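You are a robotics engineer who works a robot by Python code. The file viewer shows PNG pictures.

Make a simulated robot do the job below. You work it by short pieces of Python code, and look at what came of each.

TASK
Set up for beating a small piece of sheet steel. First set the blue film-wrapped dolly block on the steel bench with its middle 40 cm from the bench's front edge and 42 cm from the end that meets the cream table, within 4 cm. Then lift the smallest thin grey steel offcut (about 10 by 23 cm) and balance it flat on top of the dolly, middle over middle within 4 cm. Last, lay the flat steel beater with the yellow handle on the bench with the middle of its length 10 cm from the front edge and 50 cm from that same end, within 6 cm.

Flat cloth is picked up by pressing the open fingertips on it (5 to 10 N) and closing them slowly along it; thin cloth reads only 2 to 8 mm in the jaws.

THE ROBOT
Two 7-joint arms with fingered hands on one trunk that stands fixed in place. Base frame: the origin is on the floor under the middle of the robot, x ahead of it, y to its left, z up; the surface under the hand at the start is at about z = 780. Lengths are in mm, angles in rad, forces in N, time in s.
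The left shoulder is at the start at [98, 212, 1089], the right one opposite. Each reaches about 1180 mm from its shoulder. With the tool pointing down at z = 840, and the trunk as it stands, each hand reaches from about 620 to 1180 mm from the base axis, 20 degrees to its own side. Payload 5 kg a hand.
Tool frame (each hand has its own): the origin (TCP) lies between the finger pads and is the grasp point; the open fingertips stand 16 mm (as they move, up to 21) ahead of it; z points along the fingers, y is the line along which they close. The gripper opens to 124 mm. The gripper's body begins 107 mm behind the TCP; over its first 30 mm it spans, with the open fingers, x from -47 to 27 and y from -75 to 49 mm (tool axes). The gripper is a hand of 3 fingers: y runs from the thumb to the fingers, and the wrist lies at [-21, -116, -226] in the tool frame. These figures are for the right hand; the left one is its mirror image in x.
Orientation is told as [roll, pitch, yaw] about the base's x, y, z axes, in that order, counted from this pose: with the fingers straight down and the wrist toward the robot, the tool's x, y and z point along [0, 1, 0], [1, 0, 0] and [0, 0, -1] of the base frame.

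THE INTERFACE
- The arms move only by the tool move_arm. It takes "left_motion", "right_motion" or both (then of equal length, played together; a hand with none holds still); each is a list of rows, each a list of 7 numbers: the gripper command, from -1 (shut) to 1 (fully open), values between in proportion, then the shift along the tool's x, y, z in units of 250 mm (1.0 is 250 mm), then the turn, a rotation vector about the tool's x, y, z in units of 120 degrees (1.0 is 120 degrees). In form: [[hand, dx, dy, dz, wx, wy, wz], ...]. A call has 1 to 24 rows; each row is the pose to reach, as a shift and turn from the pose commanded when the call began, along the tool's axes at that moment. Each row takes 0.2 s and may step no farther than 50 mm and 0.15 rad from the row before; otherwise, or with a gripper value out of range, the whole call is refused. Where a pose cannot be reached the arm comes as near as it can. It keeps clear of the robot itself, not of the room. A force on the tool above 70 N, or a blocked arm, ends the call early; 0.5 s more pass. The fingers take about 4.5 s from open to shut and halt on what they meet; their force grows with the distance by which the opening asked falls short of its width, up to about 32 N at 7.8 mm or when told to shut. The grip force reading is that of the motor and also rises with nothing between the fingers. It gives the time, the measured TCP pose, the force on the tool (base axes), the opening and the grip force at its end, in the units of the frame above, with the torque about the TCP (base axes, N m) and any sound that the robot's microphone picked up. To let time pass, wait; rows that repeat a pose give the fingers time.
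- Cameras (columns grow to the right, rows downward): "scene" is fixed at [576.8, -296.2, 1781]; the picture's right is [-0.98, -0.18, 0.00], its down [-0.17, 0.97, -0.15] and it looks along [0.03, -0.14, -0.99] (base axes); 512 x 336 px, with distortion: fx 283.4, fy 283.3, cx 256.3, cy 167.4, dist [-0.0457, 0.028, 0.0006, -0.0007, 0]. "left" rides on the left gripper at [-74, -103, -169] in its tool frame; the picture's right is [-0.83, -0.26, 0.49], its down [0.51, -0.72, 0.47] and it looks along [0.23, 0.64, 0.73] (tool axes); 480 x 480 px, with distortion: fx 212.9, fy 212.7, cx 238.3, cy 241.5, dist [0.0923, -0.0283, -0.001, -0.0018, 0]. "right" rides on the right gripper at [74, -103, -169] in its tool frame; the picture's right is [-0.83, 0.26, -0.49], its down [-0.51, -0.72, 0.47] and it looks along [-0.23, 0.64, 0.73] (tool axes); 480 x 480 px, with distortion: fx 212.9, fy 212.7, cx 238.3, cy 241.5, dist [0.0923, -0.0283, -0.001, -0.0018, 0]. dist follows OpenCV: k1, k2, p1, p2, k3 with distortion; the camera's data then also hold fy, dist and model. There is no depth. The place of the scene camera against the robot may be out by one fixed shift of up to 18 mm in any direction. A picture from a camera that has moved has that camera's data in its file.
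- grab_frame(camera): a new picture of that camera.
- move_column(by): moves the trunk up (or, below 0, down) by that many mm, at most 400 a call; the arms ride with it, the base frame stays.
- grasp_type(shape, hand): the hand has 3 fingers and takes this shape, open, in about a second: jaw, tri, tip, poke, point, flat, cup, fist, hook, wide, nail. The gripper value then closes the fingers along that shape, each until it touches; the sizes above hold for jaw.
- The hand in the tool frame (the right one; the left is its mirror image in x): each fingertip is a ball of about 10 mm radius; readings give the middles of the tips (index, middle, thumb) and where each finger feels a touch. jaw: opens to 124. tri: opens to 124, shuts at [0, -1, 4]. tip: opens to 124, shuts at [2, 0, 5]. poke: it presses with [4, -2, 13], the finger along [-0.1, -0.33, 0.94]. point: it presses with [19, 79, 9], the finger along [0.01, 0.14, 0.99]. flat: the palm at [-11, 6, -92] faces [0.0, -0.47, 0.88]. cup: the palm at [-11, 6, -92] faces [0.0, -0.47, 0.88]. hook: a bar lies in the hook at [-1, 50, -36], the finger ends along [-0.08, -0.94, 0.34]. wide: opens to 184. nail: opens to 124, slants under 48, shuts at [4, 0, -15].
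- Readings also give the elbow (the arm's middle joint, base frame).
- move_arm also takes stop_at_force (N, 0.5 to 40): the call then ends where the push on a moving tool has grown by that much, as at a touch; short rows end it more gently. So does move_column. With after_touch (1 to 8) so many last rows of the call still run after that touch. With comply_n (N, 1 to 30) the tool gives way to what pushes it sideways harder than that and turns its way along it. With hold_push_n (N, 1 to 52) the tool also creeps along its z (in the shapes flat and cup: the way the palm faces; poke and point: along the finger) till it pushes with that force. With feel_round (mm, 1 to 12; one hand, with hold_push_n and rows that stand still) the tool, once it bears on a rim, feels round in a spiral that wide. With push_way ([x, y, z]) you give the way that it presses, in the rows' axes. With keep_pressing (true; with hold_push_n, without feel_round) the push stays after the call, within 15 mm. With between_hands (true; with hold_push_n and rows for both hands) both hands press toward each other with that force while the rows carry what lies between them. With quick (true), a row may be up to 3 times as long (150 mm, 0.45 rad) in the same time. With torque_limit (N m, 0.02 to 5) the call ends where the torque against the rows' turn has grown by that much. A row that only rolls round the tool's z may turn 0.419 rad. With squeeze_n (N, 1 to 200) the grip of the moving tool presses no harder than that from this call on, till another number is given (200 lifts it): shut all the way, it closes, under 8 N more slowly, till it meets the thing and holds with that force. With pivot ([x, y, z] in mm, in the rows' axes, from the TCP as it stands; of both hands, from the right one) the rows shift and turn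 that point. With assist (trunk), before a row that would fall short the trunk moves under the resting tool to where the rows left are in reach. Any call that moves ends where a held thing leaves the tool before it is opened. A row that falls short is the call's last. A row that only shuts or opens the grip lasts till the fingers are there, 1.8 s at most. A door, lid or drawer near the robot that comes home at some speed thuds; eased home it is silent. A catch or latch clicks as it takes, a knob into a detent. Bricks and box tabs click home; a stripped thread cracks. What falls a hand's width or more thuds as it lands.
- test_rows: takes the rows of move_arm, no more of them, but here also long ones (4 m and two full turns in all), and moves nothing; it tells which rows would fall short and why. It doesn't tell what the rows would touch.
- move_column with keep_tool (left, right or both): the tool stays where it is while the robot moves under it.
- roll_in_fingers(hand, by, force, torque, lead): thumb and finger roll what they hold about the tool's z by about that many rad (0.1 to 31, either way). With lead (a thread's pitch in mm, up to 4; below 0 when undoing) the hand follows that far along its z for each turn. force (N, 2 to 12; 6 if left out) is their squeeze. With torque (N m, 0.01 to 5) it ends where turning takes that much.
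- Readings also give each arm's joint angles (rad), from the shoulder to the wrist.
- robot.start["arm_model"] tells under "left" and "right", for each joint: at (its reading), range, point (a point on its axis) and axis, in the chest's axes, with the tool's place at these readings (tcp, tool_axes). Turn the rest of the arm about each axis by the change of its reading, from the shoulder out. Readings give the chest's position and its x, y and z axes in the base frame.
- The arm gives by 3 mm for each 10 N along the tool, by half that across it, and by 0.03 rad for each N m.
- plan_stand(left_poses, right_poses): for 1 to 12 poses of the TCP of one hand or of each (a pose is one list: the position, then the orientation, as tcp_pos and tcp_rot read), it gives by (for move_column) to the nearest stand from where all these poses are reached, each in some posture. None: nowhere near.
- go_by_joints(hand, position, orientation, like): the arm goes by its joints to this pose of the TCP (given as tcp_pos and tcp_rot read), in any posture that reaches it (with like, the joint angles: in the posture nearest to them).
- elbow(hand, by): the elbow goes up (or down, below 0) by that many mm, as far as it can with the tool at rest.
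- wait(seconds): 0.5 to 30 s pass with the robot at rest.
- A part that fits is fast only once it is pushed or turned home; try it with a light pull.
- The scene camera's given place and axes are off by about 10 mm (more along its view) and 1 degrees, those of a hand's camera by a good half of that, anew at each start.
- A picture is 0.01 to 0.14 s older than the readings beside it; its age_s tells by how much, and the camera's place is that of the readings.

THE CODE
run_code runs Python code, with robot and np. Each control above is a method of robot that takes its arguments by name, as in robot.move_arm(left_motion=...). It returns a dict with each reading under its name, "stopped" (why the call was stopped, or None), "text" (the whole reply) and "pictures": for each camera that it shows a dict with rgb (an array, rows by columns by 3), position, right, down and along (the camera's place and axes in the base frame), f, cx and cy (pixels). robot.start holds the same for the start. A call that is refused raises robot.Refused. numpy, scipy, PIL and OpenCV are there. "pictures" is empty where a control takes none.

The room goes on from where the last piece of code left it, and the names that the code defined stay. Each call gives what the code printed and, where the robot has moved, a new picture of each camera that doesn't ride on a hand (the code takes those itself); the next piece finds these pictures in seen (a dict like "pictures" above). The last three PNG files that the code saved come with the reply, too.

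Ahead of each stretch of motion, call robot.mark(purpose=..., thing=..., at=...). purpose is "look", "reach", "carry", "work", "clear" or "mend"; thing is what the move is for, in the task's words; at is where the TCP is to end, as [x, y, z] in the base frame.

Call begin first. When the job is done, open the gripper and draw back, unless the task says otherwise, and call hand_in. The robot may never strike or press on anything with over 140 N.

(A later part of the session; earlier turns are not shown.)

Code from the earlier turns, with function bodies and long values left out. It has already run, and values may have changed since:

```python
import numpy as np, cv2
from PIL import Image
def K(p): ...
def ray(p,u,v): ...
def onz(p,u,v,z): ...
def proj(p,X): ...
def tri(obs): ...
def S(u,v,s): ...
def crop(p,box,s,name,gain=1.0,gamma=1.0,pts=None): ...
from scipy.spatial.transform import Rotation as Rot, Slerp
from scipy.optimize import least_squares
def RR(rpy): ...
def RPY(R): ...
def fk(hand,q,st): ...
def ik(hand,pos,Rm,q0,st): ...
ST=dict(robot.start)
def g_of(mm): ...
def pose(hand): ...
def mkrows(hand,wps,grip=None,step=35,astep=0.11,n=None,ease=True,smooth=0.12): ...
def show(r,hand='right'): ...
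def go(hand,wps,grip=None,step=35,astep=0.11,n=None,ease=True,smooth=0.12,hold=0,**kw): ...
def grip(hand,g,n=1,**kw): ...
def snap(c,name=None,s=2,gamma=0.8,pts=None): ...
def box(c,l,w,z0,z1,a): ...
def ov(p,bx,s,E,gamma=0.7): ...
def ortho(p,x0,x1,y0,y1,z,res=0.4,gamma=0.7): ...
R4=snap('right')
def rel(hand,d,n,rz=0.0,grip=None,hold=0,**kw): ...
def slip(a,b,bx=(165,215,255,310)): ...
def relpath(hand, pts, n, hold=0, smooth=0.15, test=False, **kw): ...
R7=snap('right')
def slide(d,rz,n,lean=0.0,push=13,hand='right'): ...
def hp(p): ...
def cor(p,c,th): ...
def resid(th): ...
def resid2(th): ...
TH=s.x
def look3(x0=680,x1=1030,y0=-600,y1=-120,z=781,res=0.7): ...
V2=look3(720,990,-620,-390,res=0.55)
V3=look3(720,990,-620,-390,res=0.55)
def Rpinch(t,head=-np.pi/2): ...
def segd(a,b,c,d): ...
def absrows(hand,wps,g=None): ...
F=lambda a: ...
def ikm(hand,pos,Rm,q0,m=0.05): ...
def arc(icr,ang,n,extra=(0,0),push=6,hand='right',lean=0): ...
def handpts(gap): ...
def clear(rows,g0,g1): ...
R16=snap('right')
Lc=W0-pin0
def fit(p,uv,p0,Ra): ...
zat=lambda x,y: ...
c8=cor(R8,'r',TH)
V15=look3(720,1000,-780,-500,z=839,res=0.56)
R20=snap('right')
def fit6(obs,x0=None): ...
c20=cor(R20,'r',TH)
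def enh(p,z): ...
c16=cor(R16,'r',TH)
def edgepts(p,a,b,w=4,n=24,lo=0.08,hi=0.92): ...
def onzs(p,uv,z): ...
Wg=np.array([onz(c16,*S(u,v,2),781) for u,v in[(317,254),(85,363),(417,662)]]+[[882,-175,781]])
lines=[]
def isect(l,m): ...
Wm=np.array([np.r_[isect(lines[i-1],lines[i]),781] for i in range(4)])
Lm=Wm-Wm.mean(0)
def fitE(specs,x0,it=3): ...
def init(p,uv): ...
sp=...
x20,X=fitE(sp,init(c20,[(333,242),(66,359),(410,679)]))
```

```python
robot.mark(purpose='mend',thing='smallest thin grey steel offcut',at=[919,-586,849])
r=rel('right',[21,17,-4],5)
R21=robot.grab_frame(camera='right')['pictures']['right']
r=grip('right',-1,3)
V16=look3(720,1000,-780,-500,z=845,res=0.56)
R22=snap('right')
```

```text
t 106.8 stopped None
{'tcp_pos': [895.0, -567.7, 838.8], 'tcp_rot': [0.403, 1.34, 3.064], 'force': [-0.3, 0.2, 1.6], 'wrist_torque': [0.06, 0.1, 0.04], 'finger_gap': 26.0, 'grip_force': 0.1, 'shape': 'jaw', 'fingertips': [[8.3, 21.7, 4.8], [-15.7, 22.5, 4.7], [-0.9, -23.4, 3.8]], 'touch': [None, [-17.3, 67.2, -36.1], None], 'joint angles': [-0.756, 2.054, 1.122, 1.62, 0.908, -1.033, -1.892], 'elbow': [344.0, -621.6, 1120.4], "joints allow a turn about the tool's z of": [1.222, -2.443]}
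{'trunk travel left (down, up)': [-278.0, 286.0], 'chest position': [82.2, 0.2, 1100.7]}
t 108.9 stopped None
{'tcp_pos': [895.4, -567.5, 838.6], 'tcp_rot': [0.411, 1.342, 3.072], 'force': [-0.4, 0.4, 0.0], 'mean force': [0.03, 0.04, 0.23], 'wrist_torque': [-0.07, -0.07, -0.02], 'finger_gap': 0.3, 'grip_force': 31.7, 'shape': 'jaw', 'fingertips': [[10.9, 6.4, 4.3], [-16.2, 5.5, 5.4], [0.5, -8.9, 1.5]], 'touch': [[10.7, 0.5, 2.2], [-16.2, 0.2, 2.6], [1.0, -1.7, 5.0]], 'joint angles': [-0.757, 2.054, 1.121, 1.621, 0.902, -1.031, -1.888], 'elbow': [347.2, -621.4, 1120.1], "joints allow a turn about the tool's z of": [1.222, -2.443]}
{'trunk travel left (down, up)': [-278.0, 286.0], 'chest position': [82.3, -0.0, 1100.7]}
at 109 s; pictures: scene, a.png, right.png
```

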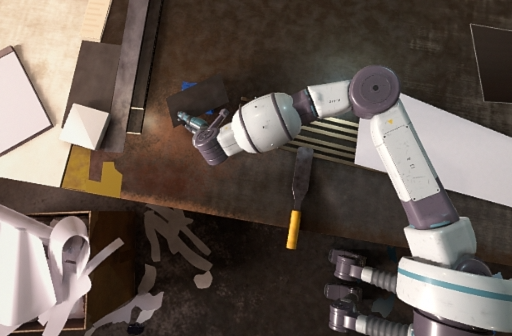

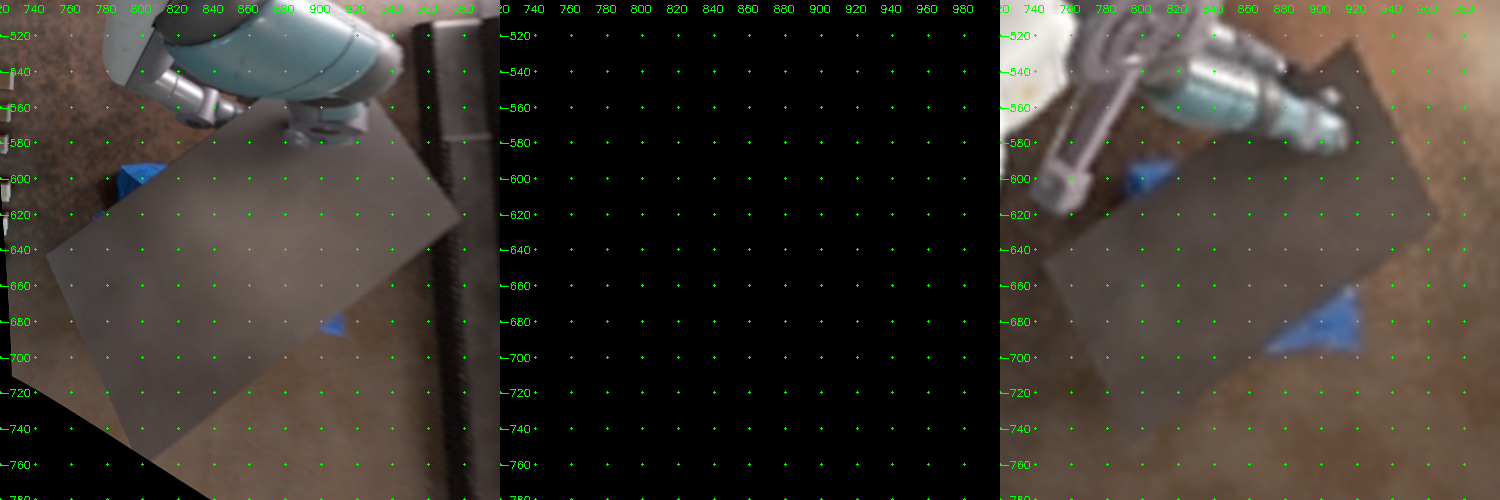

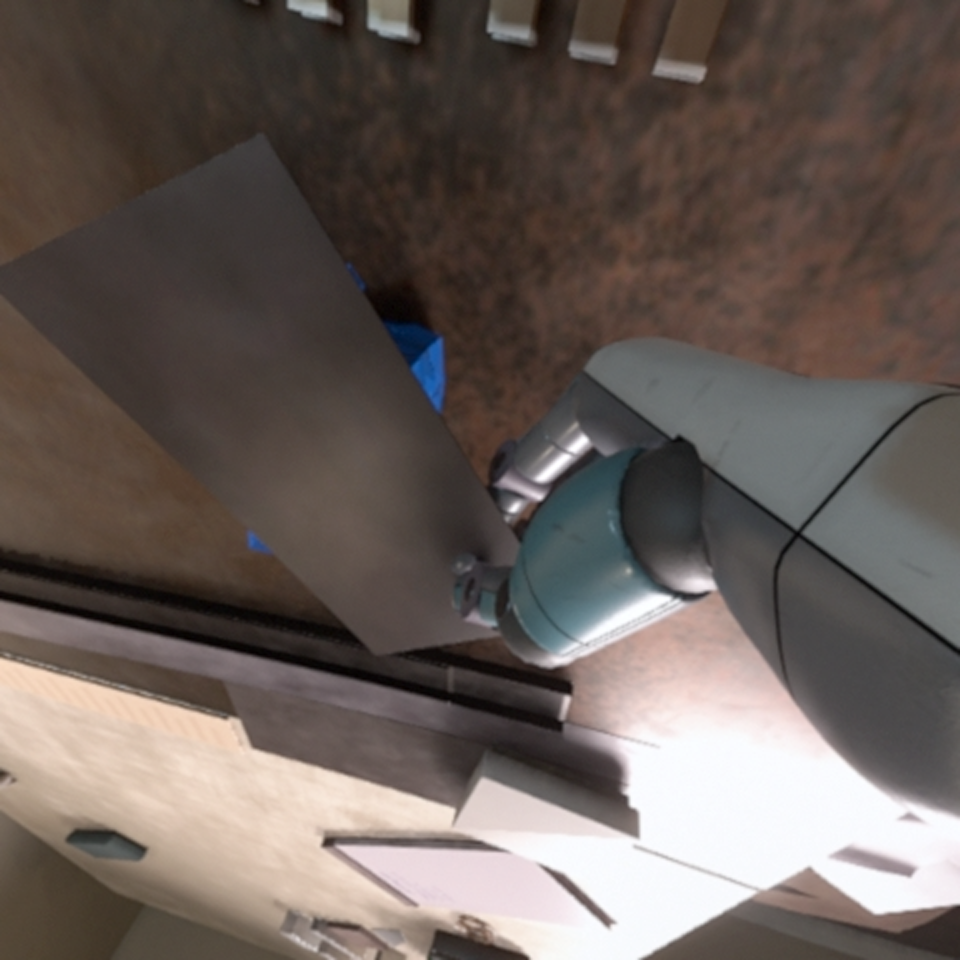

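```python
def specs(c,s):return [(c,0,.08,.85,1),(c,1,.12,.92,1),(c,2,.03,.3,1),(c,3,.45,.95,1),(s,0,.1,.9,.5),(s,1,.1,.9,.5),(s,2,.1,.9,.5),(s,3,.6,.95,.5)]
x22,X=fitE(specs(V16[0],V16[2]),init(V16[0],[(262,133),(-15,275),(376,657)]))
d=np.array([884,-651])-x22[3:5];print(d)
p0,Ra=pose('right');print('index then',p0+Ra@ST['right_fingertips'][0]+np.r_[d,11])
r=relpath('right',[[d[0]*.15,d[1]*.15,13,0],[d[0]*.9,d[1]*.9,15,0],[d[0],d[1],11,0]],9,Rc=Ra)
V17=look3(740,1020,-790,-510,z=848,res=0.56)
R23=snap('right')
```

```text
com [ 856.64 -633.02  844.22] normal [-0.094, 0.166, 0.982] tilt 11.0 res 0.14
[[ 745.47 -649.38  836.33]
 [ 793.81 -743.03  856.75]
 [ 965.73 -618.92  852.29]
 [ 921.56 -520.73  831.5 ]]
[ 27.36 -17.98]
index then [ 920.1  -597.04  843.46]
t 111.2 stopped None
{'tcp_pos': [923.8, -587.4, 850.4], 'tcp_rot': [0.413, 1.343, 3.072], 'force': [0.5, -0.3, 1.3], 'wrist_torque': [-0.05, -0.01, 0.0], 'finger_gap': 0.3, 'grip_force': 31.8, 'shape': 'jaw', 'fingertips': [[7.7, 6.6, 4.5], [-13.8, 4.8, 3.3], [0.5, -8.9, 1.5]], 'touch': [[9.3, -0.2, 2.3], [-13.1, -1.8, 3.1], [0.8, -1.9, 4.4]], 'joint angles': [-0.757, 2.087, 1.134, 1.518, 0.958, -1.002, -1.965], 'elbow': [362.9, -610.0, 1120.4], "joints allow a turn about the tool's z of": [1.396, -2.443]}
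{'trunk travel left (down, up)': [-278.0, 286.0], 'chest position': [82.5, 0.4, 1099.2]}
at 111 s; pictures: scene, a.png, right.png
```

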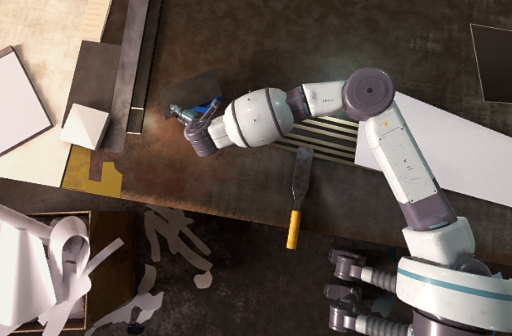

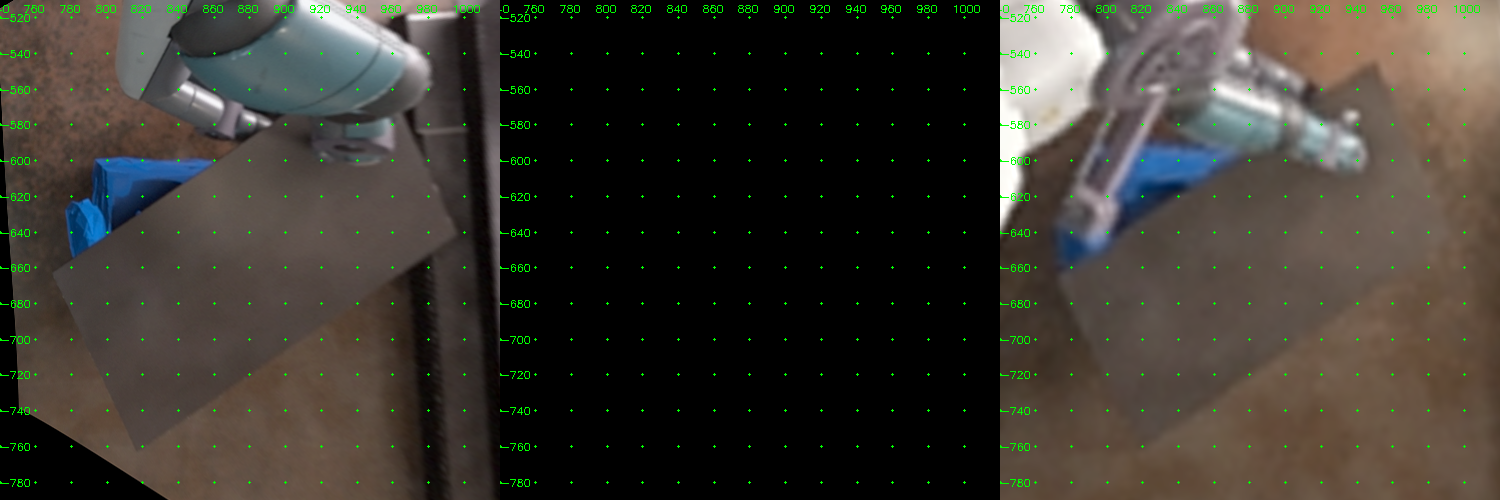

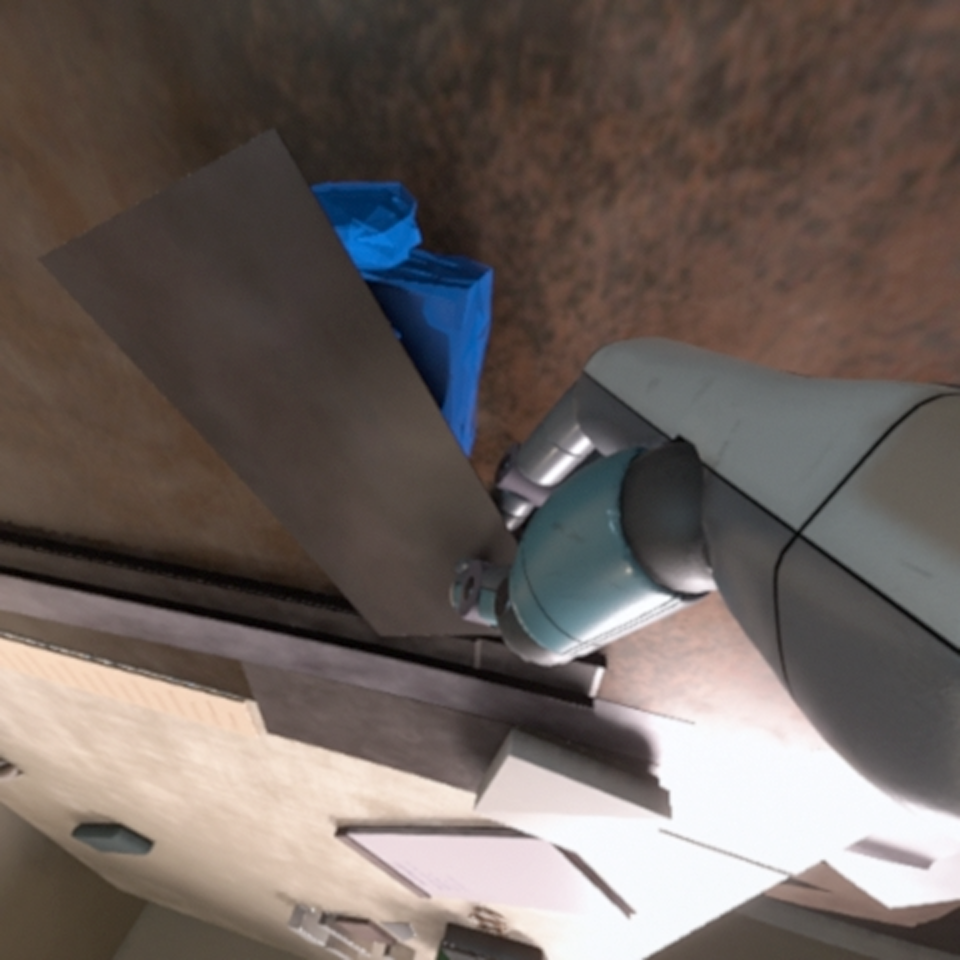

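```python
x23,X=fitE(specs(V17[0],V17[2]),init(V17[0],[(274,129),(39,260),(381,636)]))
Image.fromarray(ov(V17[0],(10,50,320,350),3,[(X[i],X[(i+1)%4]) for i in range(4)]+box((865,-654),120,86,780,835,0))).save('a.png')
```

```text
com [ 880.97 -650.13  849.81] normal [-0.014, 0.013, 1.0] tilt 1.1 res 0.2
[[ 769.   -662.39  848.36]
 [ 815.32 -759.21  850.32]
 [ 990.79 -640.09  851.26]
 [ 948.76 -538.83  849.3 ]]
at 111 s; pictures: a.png
```

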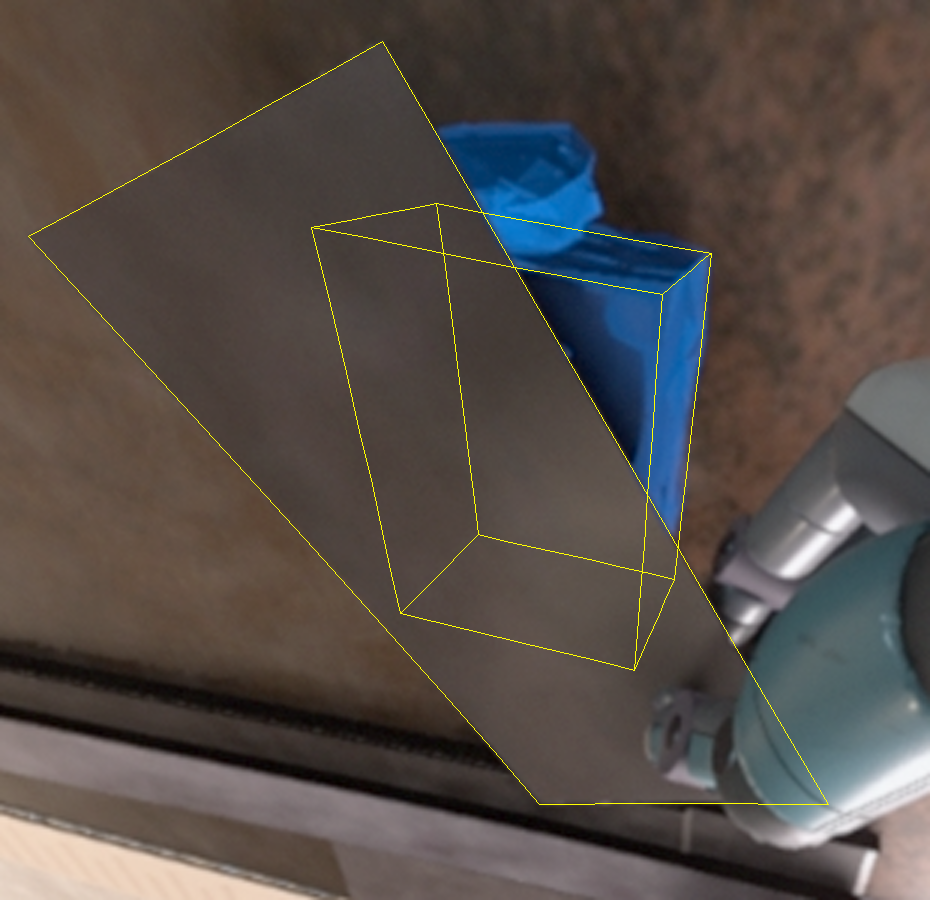

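```python
robot.mark(purpose='clear',thing='smallest thin grey steel offcut',at=[880,-535,853])
r=grip('right',g_of(24),4)
V18=look3(740,1020,-790,-510,z=848,res=0.56)
R24=snap('right')
x24,X=fitE(specs(V18[0],V18[2]),x23)
Image.fromarray(ov(V18[0],(0,40,320,360),3,[(X[i],X[(i+1)%4]) for i in range(4)])).save('b.png')
```

```text
t 113.2 stopped None
{'tcp_pos': [923.8, -587.4, 849.9], 'tcp_rot': [0.404, 1.34, 3.065], 'force': [0.4, -0.1, -0.2], 'mean force': [0.05, 0.04, 0.29], 'wrist_torque': [-0.05, -0.05, -0.03], 'finger_gap': 24.3, 'grip_force': 0.0, 'shape': 'jaw', 'fingertips': [[7.1, 20.9, 4.4], [-14.7, 22.0, 5.1], [0.2, -22.9, 3.4]], 'joint angles': [-0.757, 2.087, 1.136, 1.518, 0.96, -1.0, -1.965], 'elbow': [362.9, -610.0, 1120.4], "joints allow a turn about the tool's z of": [1.396, -2.443]}
{'trunk travel left (down, up)': [-278.0, 286.0], 'chest position': [82.4, 0.2, 1099.2]}
com [ 881.73 -650.03  848.94] normal [-0.104, 0.106, 0.989] tilt 8.6 res 0.17
[[ 770.35 -663.42  838.68]
 [ 816.41 -759.2   853.83]
 [ 990.97 -638.87  859.21]
 [ 949.19 -538.64  844.03]]
at 113 s; pictures: scene, a.png, right.png, b.png
```

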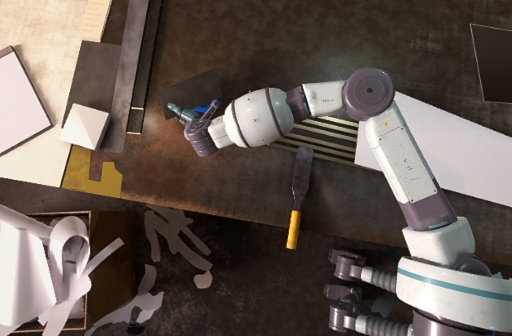

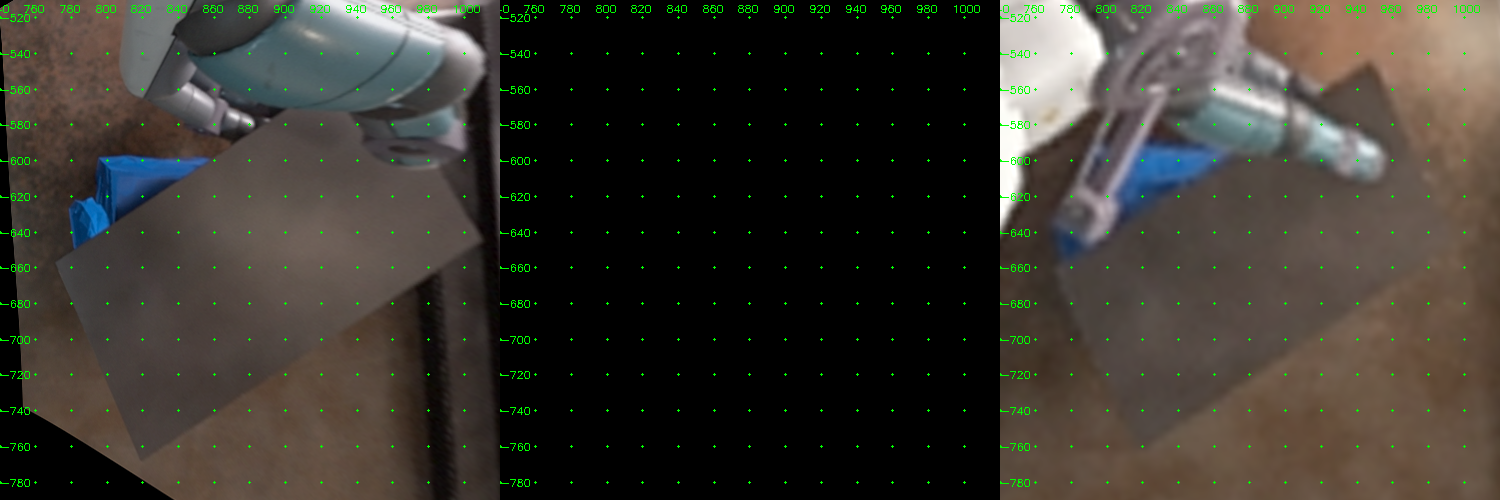

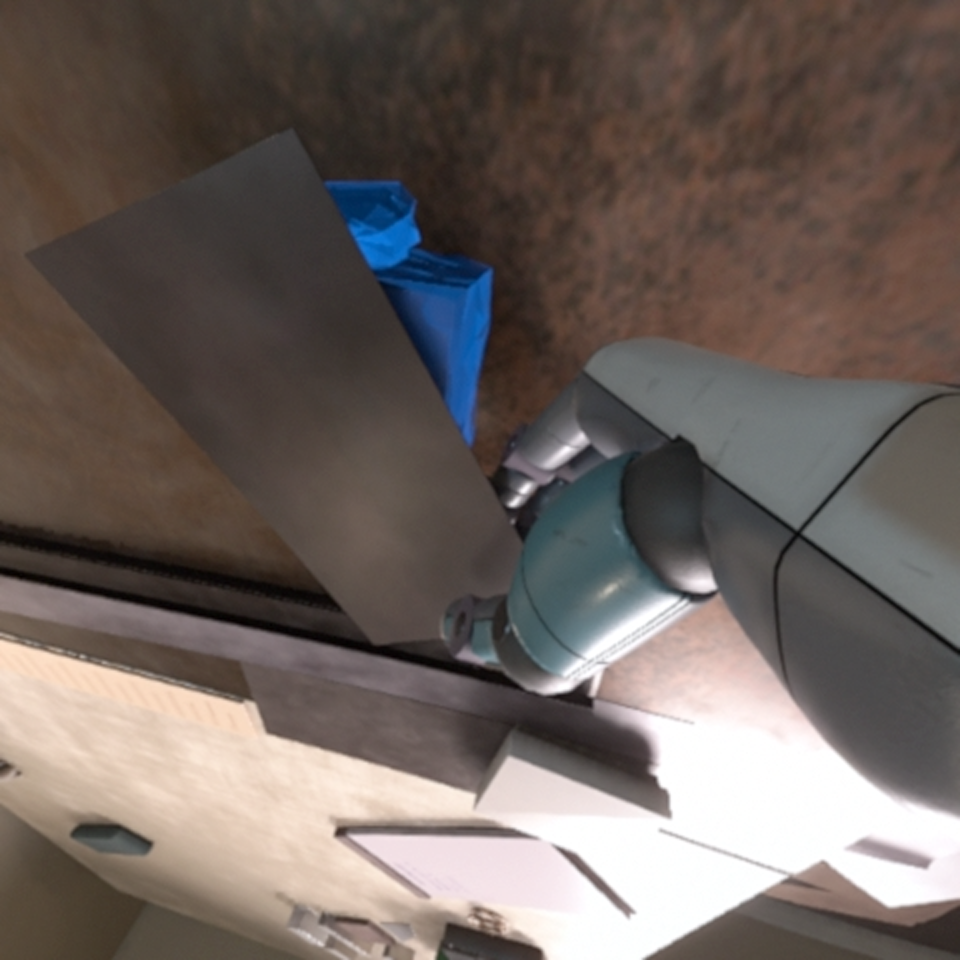

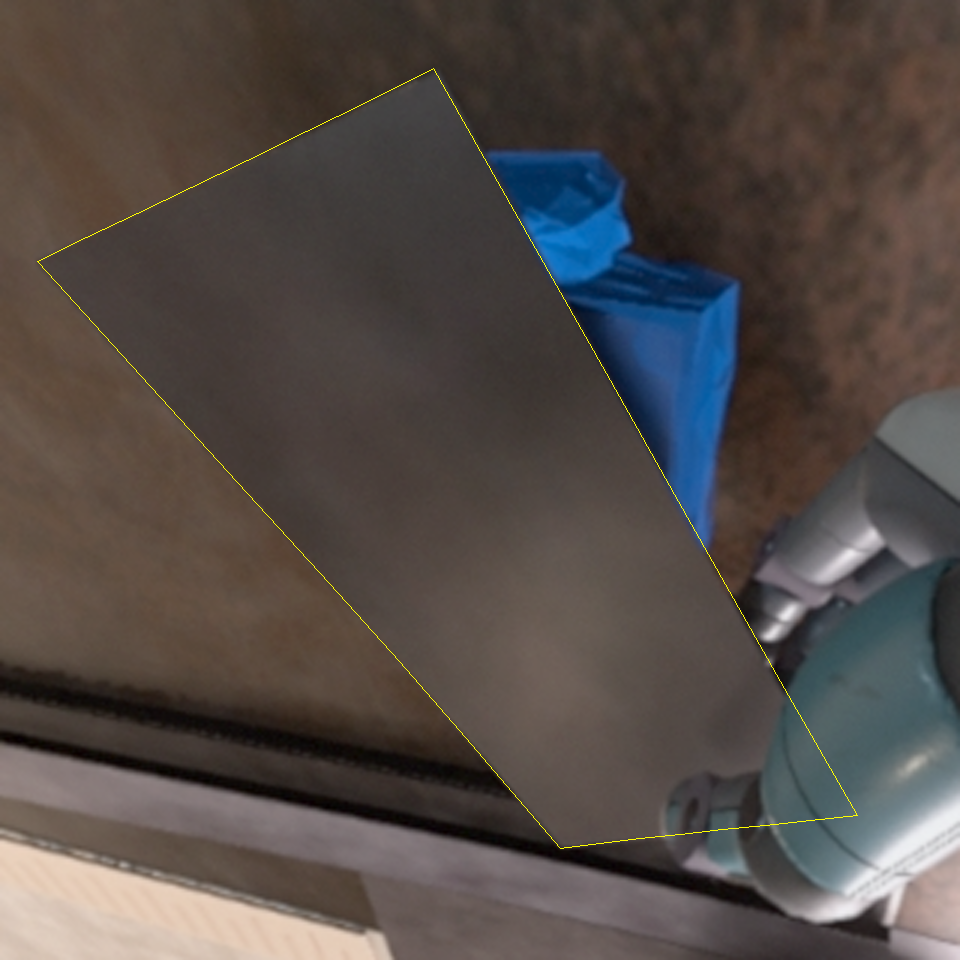

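```python
robot.mark(purpose='mend',thing='smallest thin grey steel offcut',at=[930,-591,850])
r=grip('right',-1,2)
V19=look3(740,1020,-790,-510,z=848,res=0.56)
x25,X=fitE(specs(V19[0],V19[2]),(x23+x24)/2)
d=np.array([887.5,-654])-x25[3:5];print(d)
if np.linalg.norm(d)<13:
    r=relpath('right',[[d[0]*.5,d[1]*.5,4,0],[d[0],d[1],1,0]],4,Rc=pose('right')[1])
V20=look3(740,1020,-790,-510,z=848,res=0.56)
x26,X=fitE(specs(V20[0],V20[2]),x25+np.r_[0,0,0,d,0])
Image.fromarray(ov(V20[0],(0,40,320,360),3,[(X[i],X[(i+1)%4]) for i in range(4)])).save('b.png')
```

```text
t 115.0 stopped None
{'tcp_pos': [922.8, -586.2, 850.6], 'tcp_rot': [0.398, 1.342, 3.059], 'force': [0.1, 1.0, 0.0], 'mean force': [0.22, -0.29, 0.03], 'wrist_torque': [0.09, -0.05, -0.01], 'finger_gap': 0.0, 'grip_force': 32.1, 'shape': 'jaw', 'fingertips': [[9.7, 8.1, 4.8], [-13.9, 8.1, 3.6], [0.6, -7.2, 3.2]], 'touch': [[10.1, 1.4, 4.2], [-13.4, 1.1, 2.0], [0.1, 0.0, 4.1]], 'joint angles': [-0.757, 2.087, 1.136, 1.518, 0.958, -0.998, -1.965], 'elbow': [361.1, -612.0, 1120.6], "joints allow a turn about the tool's z of": [1.396, -2.443]}
{'trunk travel left (down, up)': [-278.0, 286.0], 'chest position': [82.5, 0.2, 1099.2]}
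com [ 881.32 -649.91  850.37] normal [-0.021, 0.063, 0.998] tilt 3.8 res 0.12
[[ 769.47 -663.19  848.85]
 [ 816.57 -759.39  855.97]
 [ 991.04 -638.87  852.  ]
 [ 948.19 -538.2   844.68]]
[ 6.18 -4.09]
t 116.2 stopped None
{'tcp_pos': [929.6, -591.4, 851.2], 'tcp_rot': [0.392, 1.344, 3.055], 'force': [0.1, 0.3, -0.3], 'wrist_torque': [0.05, -0.01, -0.05], 'finger_gap': 0.0, 'grip_force': 32.2, 'shape': 'jaw', 'fingertips': [[9.7, 8.1, 4.8], [-13.9, 8.1, 3.6], [0.6, -7.2, 3.2]], 'touch': [[10.4, 1.8, 4.4], [-14.1, 0.4, 1.9], [0.4, 0.1, 3.6]], 'joint angles': [-0.757, 2.098, 1.134, 1.492, 0.972, -0.988, -1.979], 'elbow': [367.0, -606.4, 1123.6], "joints allow a turn about the tool's z of": [1.396, -2.443]}
{'trunk travel left (down, up)': [-278.0, 286.0], 'chest position': [82.6, 0.1, 1099.2]}
com [ 888.28 -654.96  850.77] normal [-0.017, 0.043, 0.999] tilt 2.7 res 0.13
[[ 776.29 -667.08  849.41]
 [ 822.45 -763.87  854.4 ]
 [ 998.11 -645.05  852.18]
 [ 956.26 -543.83  847.08]]
at 116 s; pictures: scene, a.png, b.png
```

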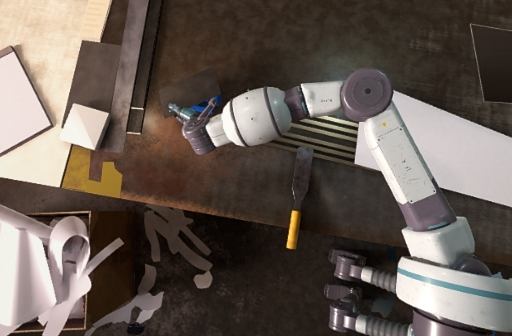

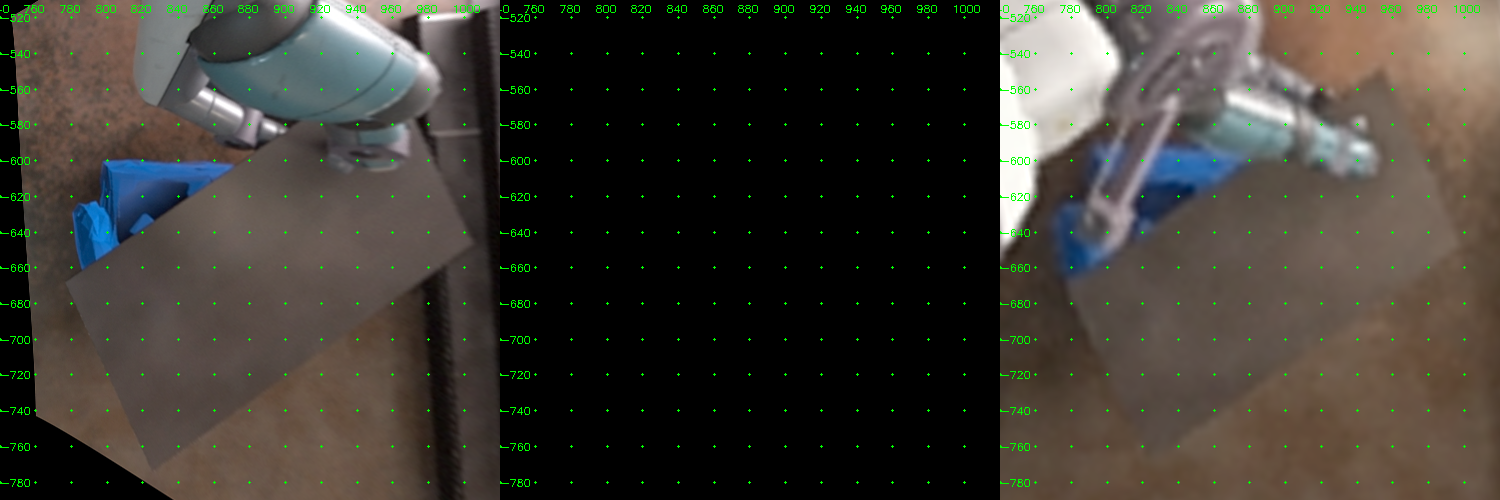

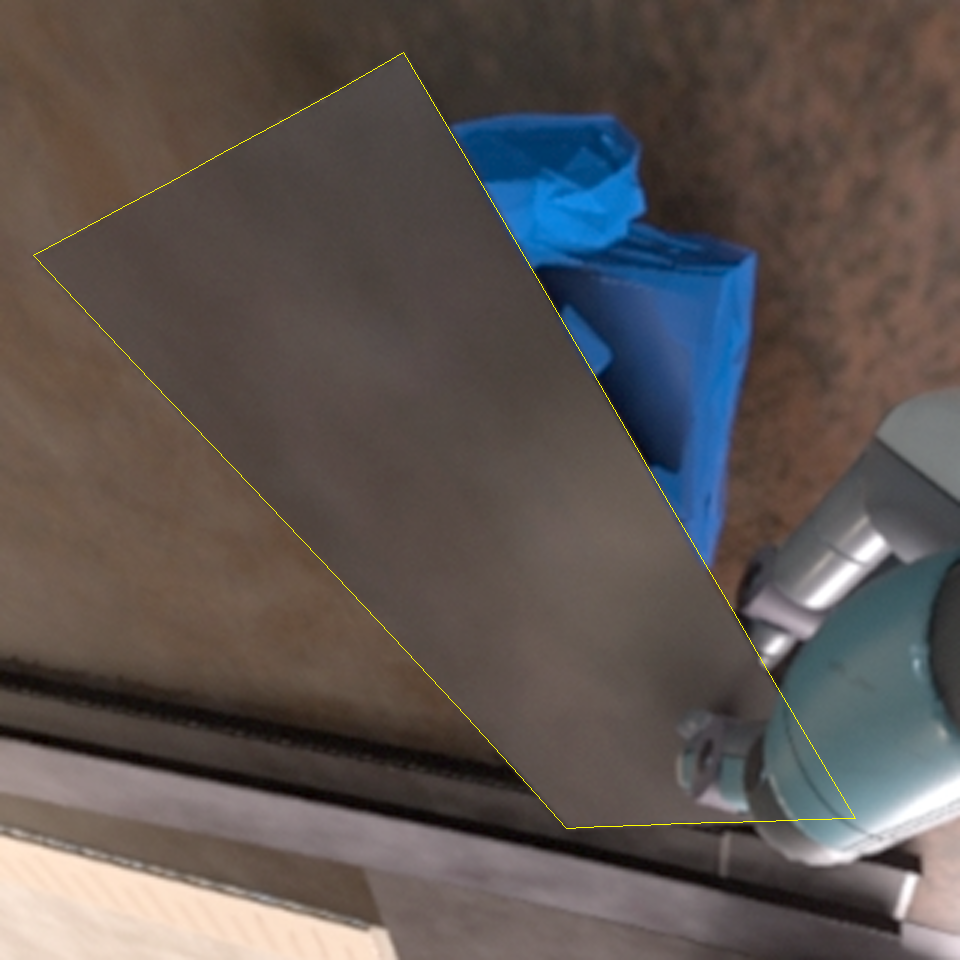

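```python
robot.mark(purpose='clear',thing='smallest thin grey steel offcut',at=[885,-530,853])
r=grip('right',g_of(24),4)
V21=look3(740,1020,-790,-510,z=848,res=0.56)
x27,X=fitE(specs(V21[0],V21[2]),x26,it=4)
Image.fromarray(ov(V21[0],(0,40,320,360),3,[(X[i],X[(i+1)%4]) for i in range(4)])).save('b.png')
```

```text
t 118.1 stopped None
{'tcp_pos': [929.3, -591.3, 851.6], 'tcp_rot': [0.403, 1.341, 3.068], 'force': [0.1, 0.3, 0.4], 'mean force': [0.13, 0.03, -0.02], 'wrist_torque': [-0.03, -0.01, -0.02], 'finger_gap': 26.0, 'grip_force': 0.2, 'shape': 'jaw', 'fingertips': [[7.4, 21.6, 5.2], [-14.9, 20.8, 3.9], [0.1, -22.8, 2.6]], 'joint angles': [-0.757, 2.1, 1.133, 1.492, 0.972, -0.99, -1.981], 'elbow': [365.5, -609.3, 1121.6], "joints allow a turn about the tool's z of": [1.396, -2.443]}
{'trunk travel left (down, up)': [-278.0, 286.0], 'chest position': [82.4, 0.2, 1099.2]}
com [ 889.26 -647.89  858.2 ] normal [0.068, -0.047, 0.997] tilt 4.7 res 0.6
[[ 777.15 -656.07  865.44]
 [ 819.53 -754.41  857.91]
 [ 999.15 -641.85  851.01]
 [ 961.22 -539.24  858.44]]
at 118 s; pictures: scene, a.png, b.png
```

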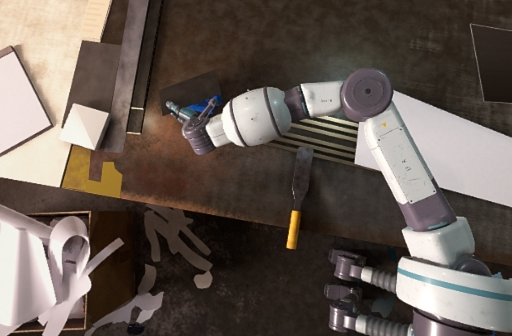

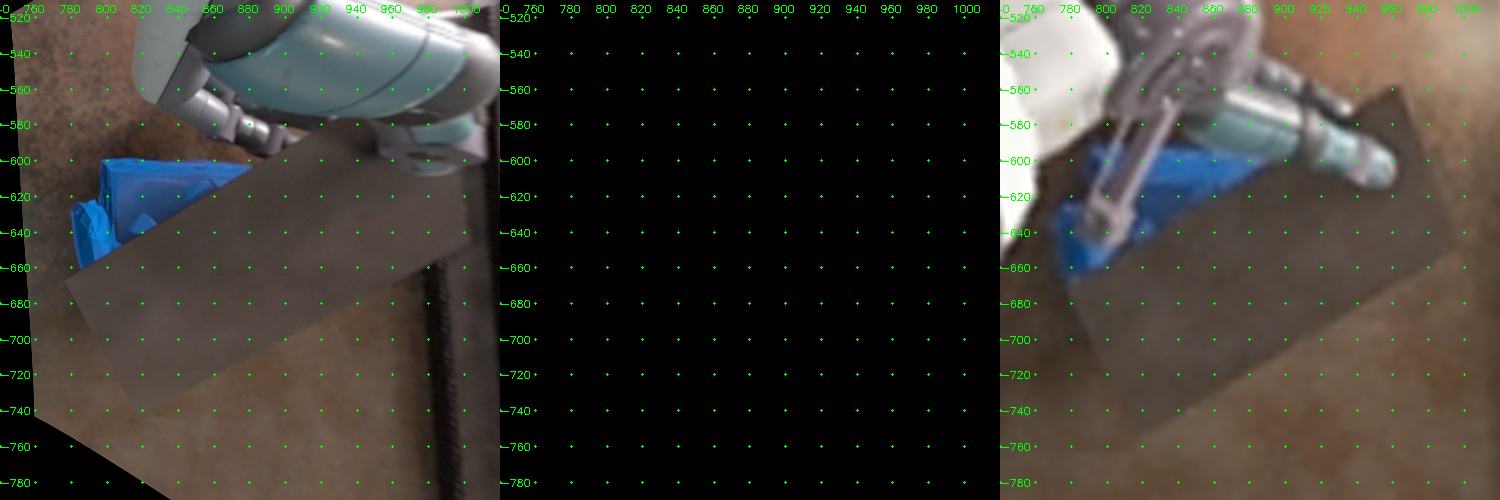

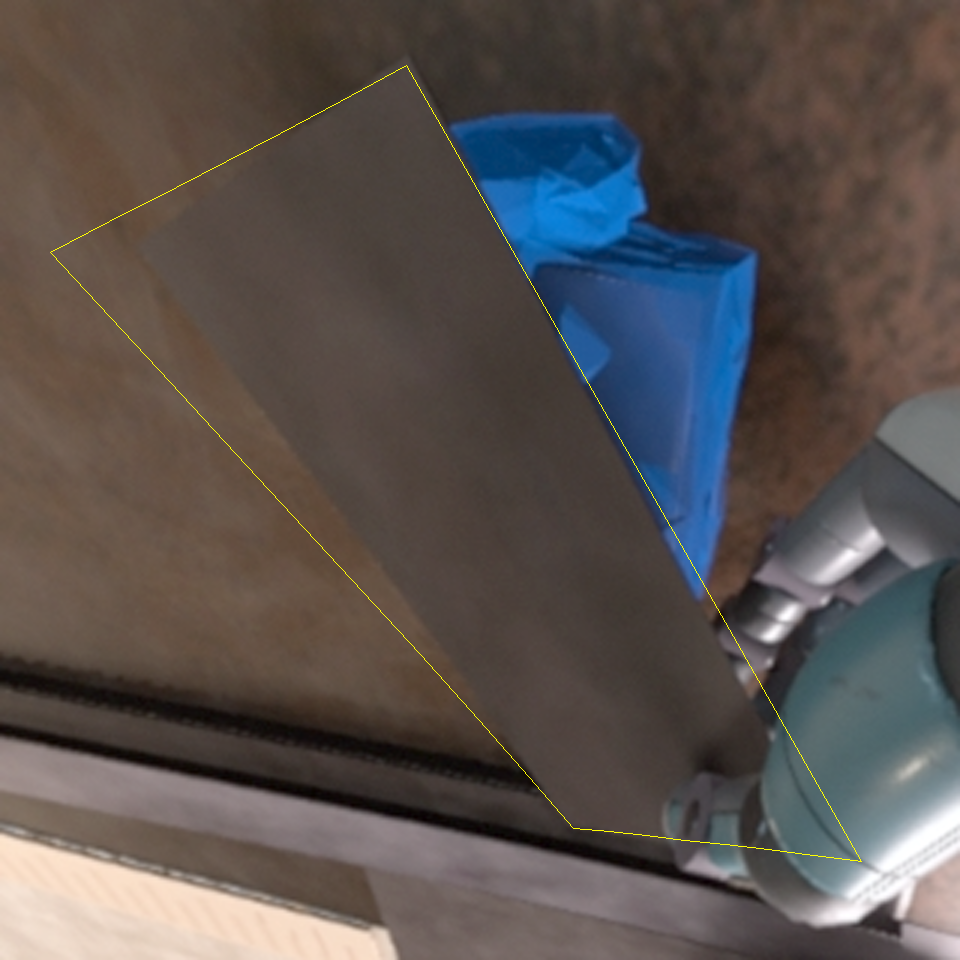

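```python
T3=lambda u,v:((u/3)*2,(v/3+40)*2)
x0=init(V21[0],[T3(410,57),T3(138,243),T3(573,828)]);print(x0)
x27,X=fitE(specs(V21[0],V21[2]),x0,it=3)
V22=look3(740,1020,-790,-510,z=848,res=0.56)
x28,X=fitE(specs(V22[0],V22[2]),x27,it=3)
Image.fromarray(ov(V22[0],(0,40,320,360),3,[(X[i],X[(i+1)%4]) for i in range(4)])).save('b.png')
p0,Ra=pose('right');n=Rot.from_rotvec(x28[:3]).as_matrix()[:,2]
print('tips to plane',(np.array(ST['right_fingertips'])@Ra.T+p0-x28[3:])@n)
def enh2(p,z,bx=(850,935,-680,-625)):
    a=ortho(p,*bx,z,res=0.115,gamma=1.0).astype(float);g=a[...,0];m=g[170:300,230:560];m=m[m>30];lo,hi=np.percentile(m,1)-12,np.percentile(m,99)+5
    o=np.clip((g-lo)/(hi-lo),0,1)*255;o=np.dstack([o]*3);mk=(a[...,1]==255)&(a[...,0]==0);o[mk]=(255,0,0);return o.astype(np.uint8)
Image.fromarray(np.vstack([np.hstack([enh2(c8,848),enh2(V2[0],848)]),np.hstack([enh2(cor(R7,'r',TH),848,(590,675,-798,-743)),enh2(cor(R4,'r',TH),848,(506,591,-760,-705))])])).save('a.png')
```

```text
[   0.2     0.02    0.18  888.19 -650.33  854.09]
com [ 887.2  -654.95  849.62] normal [-0.003, -0.171, 0.985] tilt 9.9 res 0.18
[[ 775.28 -667.46  847.07]
 [ 822.06 -762.68  830.66]
 [ 996.98 -644.64  851.78]
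 [ 954.48 -545.03  868.97]]
com [ 886.56 -658.74  849.19] normal [0.001, -0.178, 0.984] tilt 10.3 res 0.2
[[ 774.83 -672.85  846.71]
 [ 822.96 -767.27  829.58]
 [ 996.19 -646.84  851.26]
 [ 952.27 -547.98  869.2 ]]
tips to plane [-29.2  -33.76  12.01]
at 121 s; pictures: b.png, a.png
```

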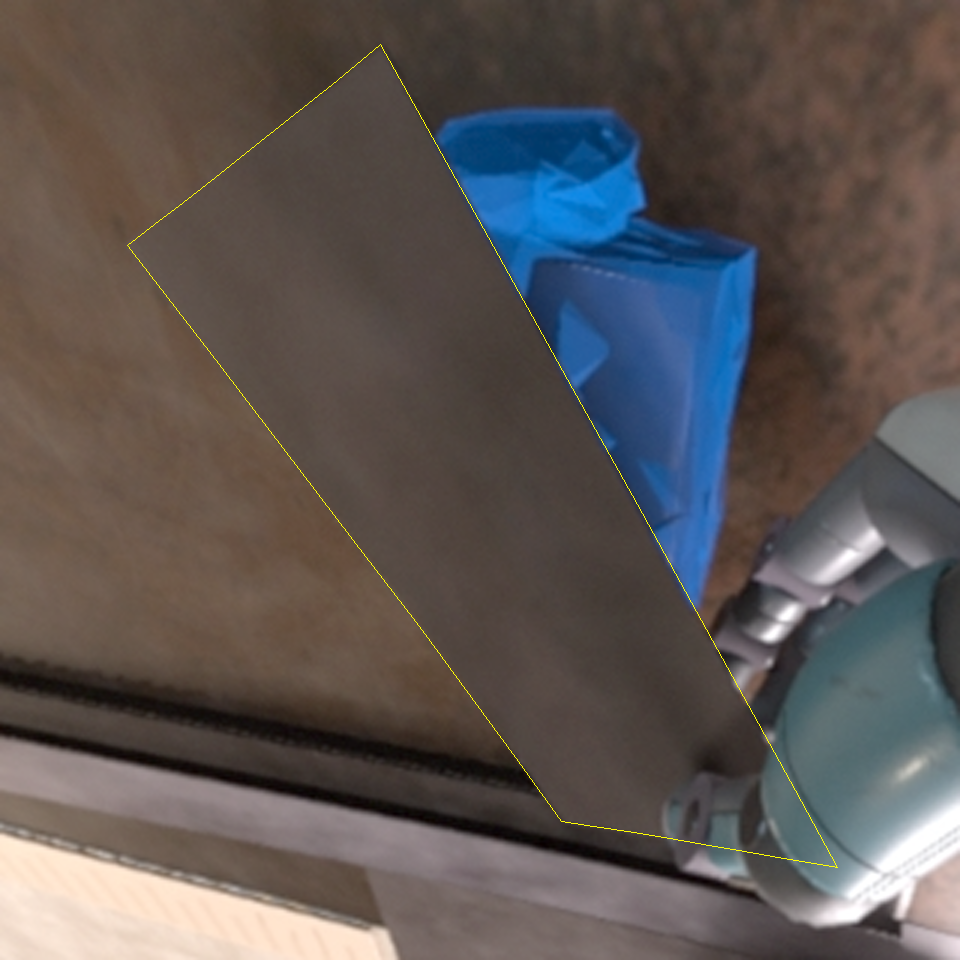

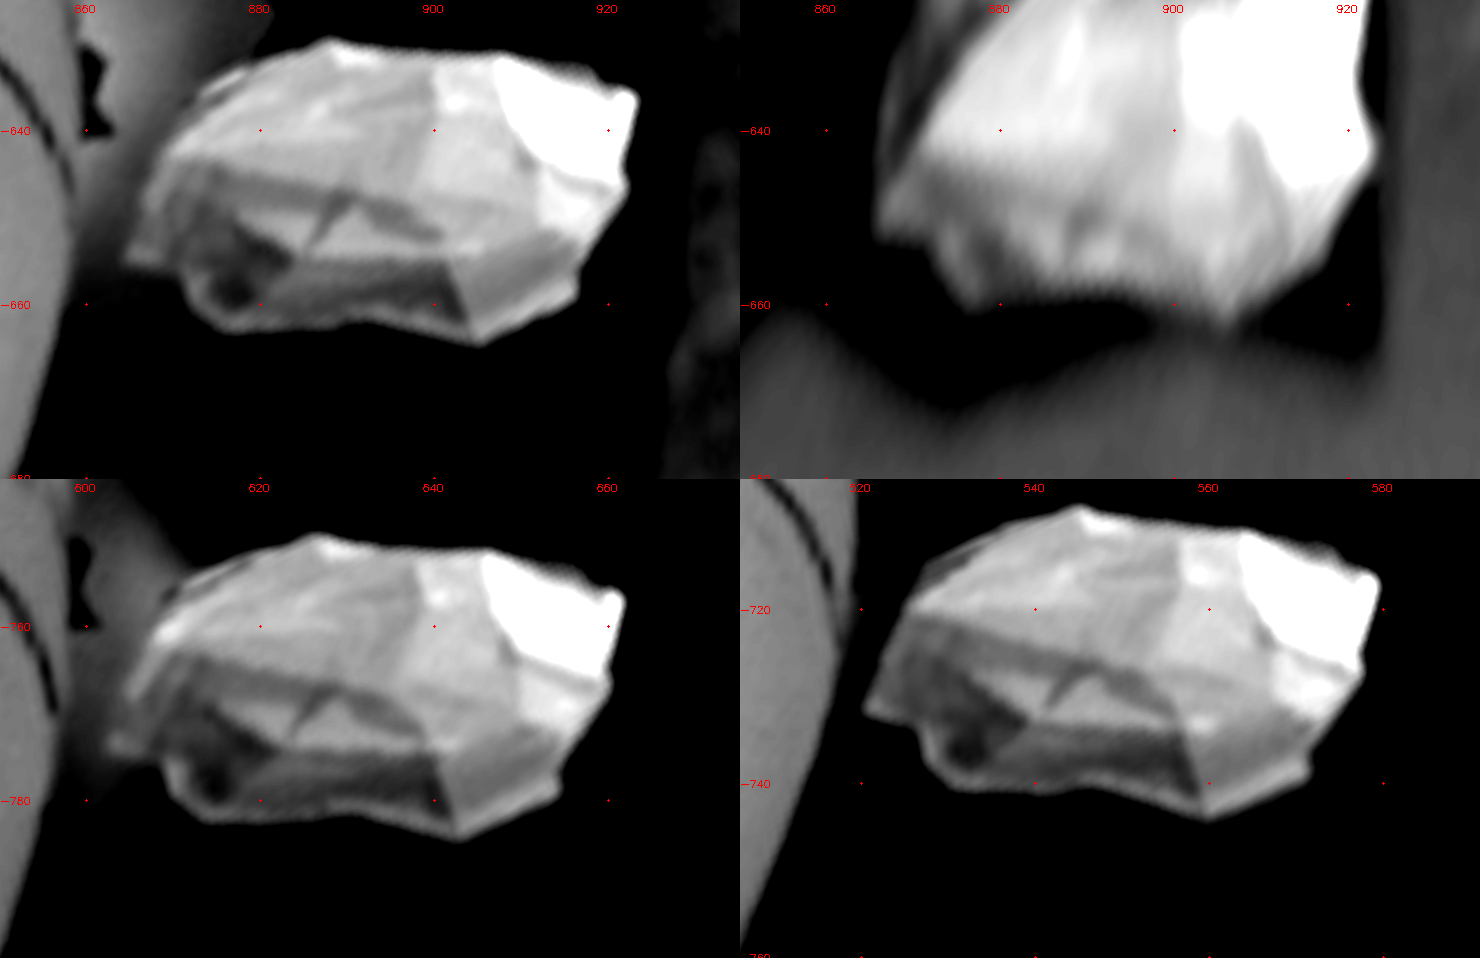

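```python
robot.mark(purpose='mend',thing='smallest thin grey steel offcut',at=[930,-582,851])
Ra_=cor(robot.grab_frame(camera='right')['pictures']['right'],'r',TH)
r=grip('right',-1,2)
V23=look3(740,1020,-790,-510,z=848,res=0.56)
print('before pinch');fitE(specs(Ra_,None)[:4],x28)
print('first rest, later');fitE(specs(cor(R21,'r',TH),None)[:4],x20)
Image.fromarray(np.hstack([ov(p,(0,20,320,360),2,[]) for p in(Ra_,V23[0])])).save('b.png')
```

```text
t 123.5 stopped None
{'tcp_pos': [929.4, -591.3, 851.1], 'tcp_rot': [0.398, 1.343, 3.058], 'force': [0.1, 0.2, 0.1], 'mean force': [0.17, -0.08, 0.18], 'wrist_torque': [0.06, -0.08, 0.01], 'finger_gap': 0.2, 'grip_force': 32.4, 'shape': 'jaw', 'fingertips': [[9.8, 5.5, 4.6], [-14.3, 5.3, 3.8], [1.1, -9.2, 1.8]], 'touch': [[9.8, 0.4, 2.8], [-14.0, -2.0, 2.5], [1.0, -2.4, 3.6]], 'joint angles': [-0.757, 2.1, 1.133, 1.492, 0.972, -0.988, -1.979], 'elbow': [363.7, -609.9, 1121.0], "joints allow a turn about the tool's z of": [1.396, -2.443]}
{'trunk travel left (down, up)': [-278.0, 286.0], 'chest position': [82.5, 0.1, 1099.2]}
before pinch
com [ 886.82 -657.38  850.44] normal [0.012, -0.181, 0.983] tilt 10.5 res 0.12
[[ 774.98 -670.81  849.38]
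 [ 822.31 -765.46  831.34]
 [ 996.54 -646.16  851.13]
 [ 953.46 -547.1   869.93]]
first rest, later
com [ 858.76 -631.86  847.27] normal [-0.062, 0.193, 0.979] tilt 11.7 res 0.14
[[ 747.24 -647.24  843.29]
 [ 795.26 -740.82  864.72]
 [ 968.18 -618.73  851.55]
 [ 924.36 -520.67  829.5 ]]
at 124 s; pictures: scene, a.png, b.png
```

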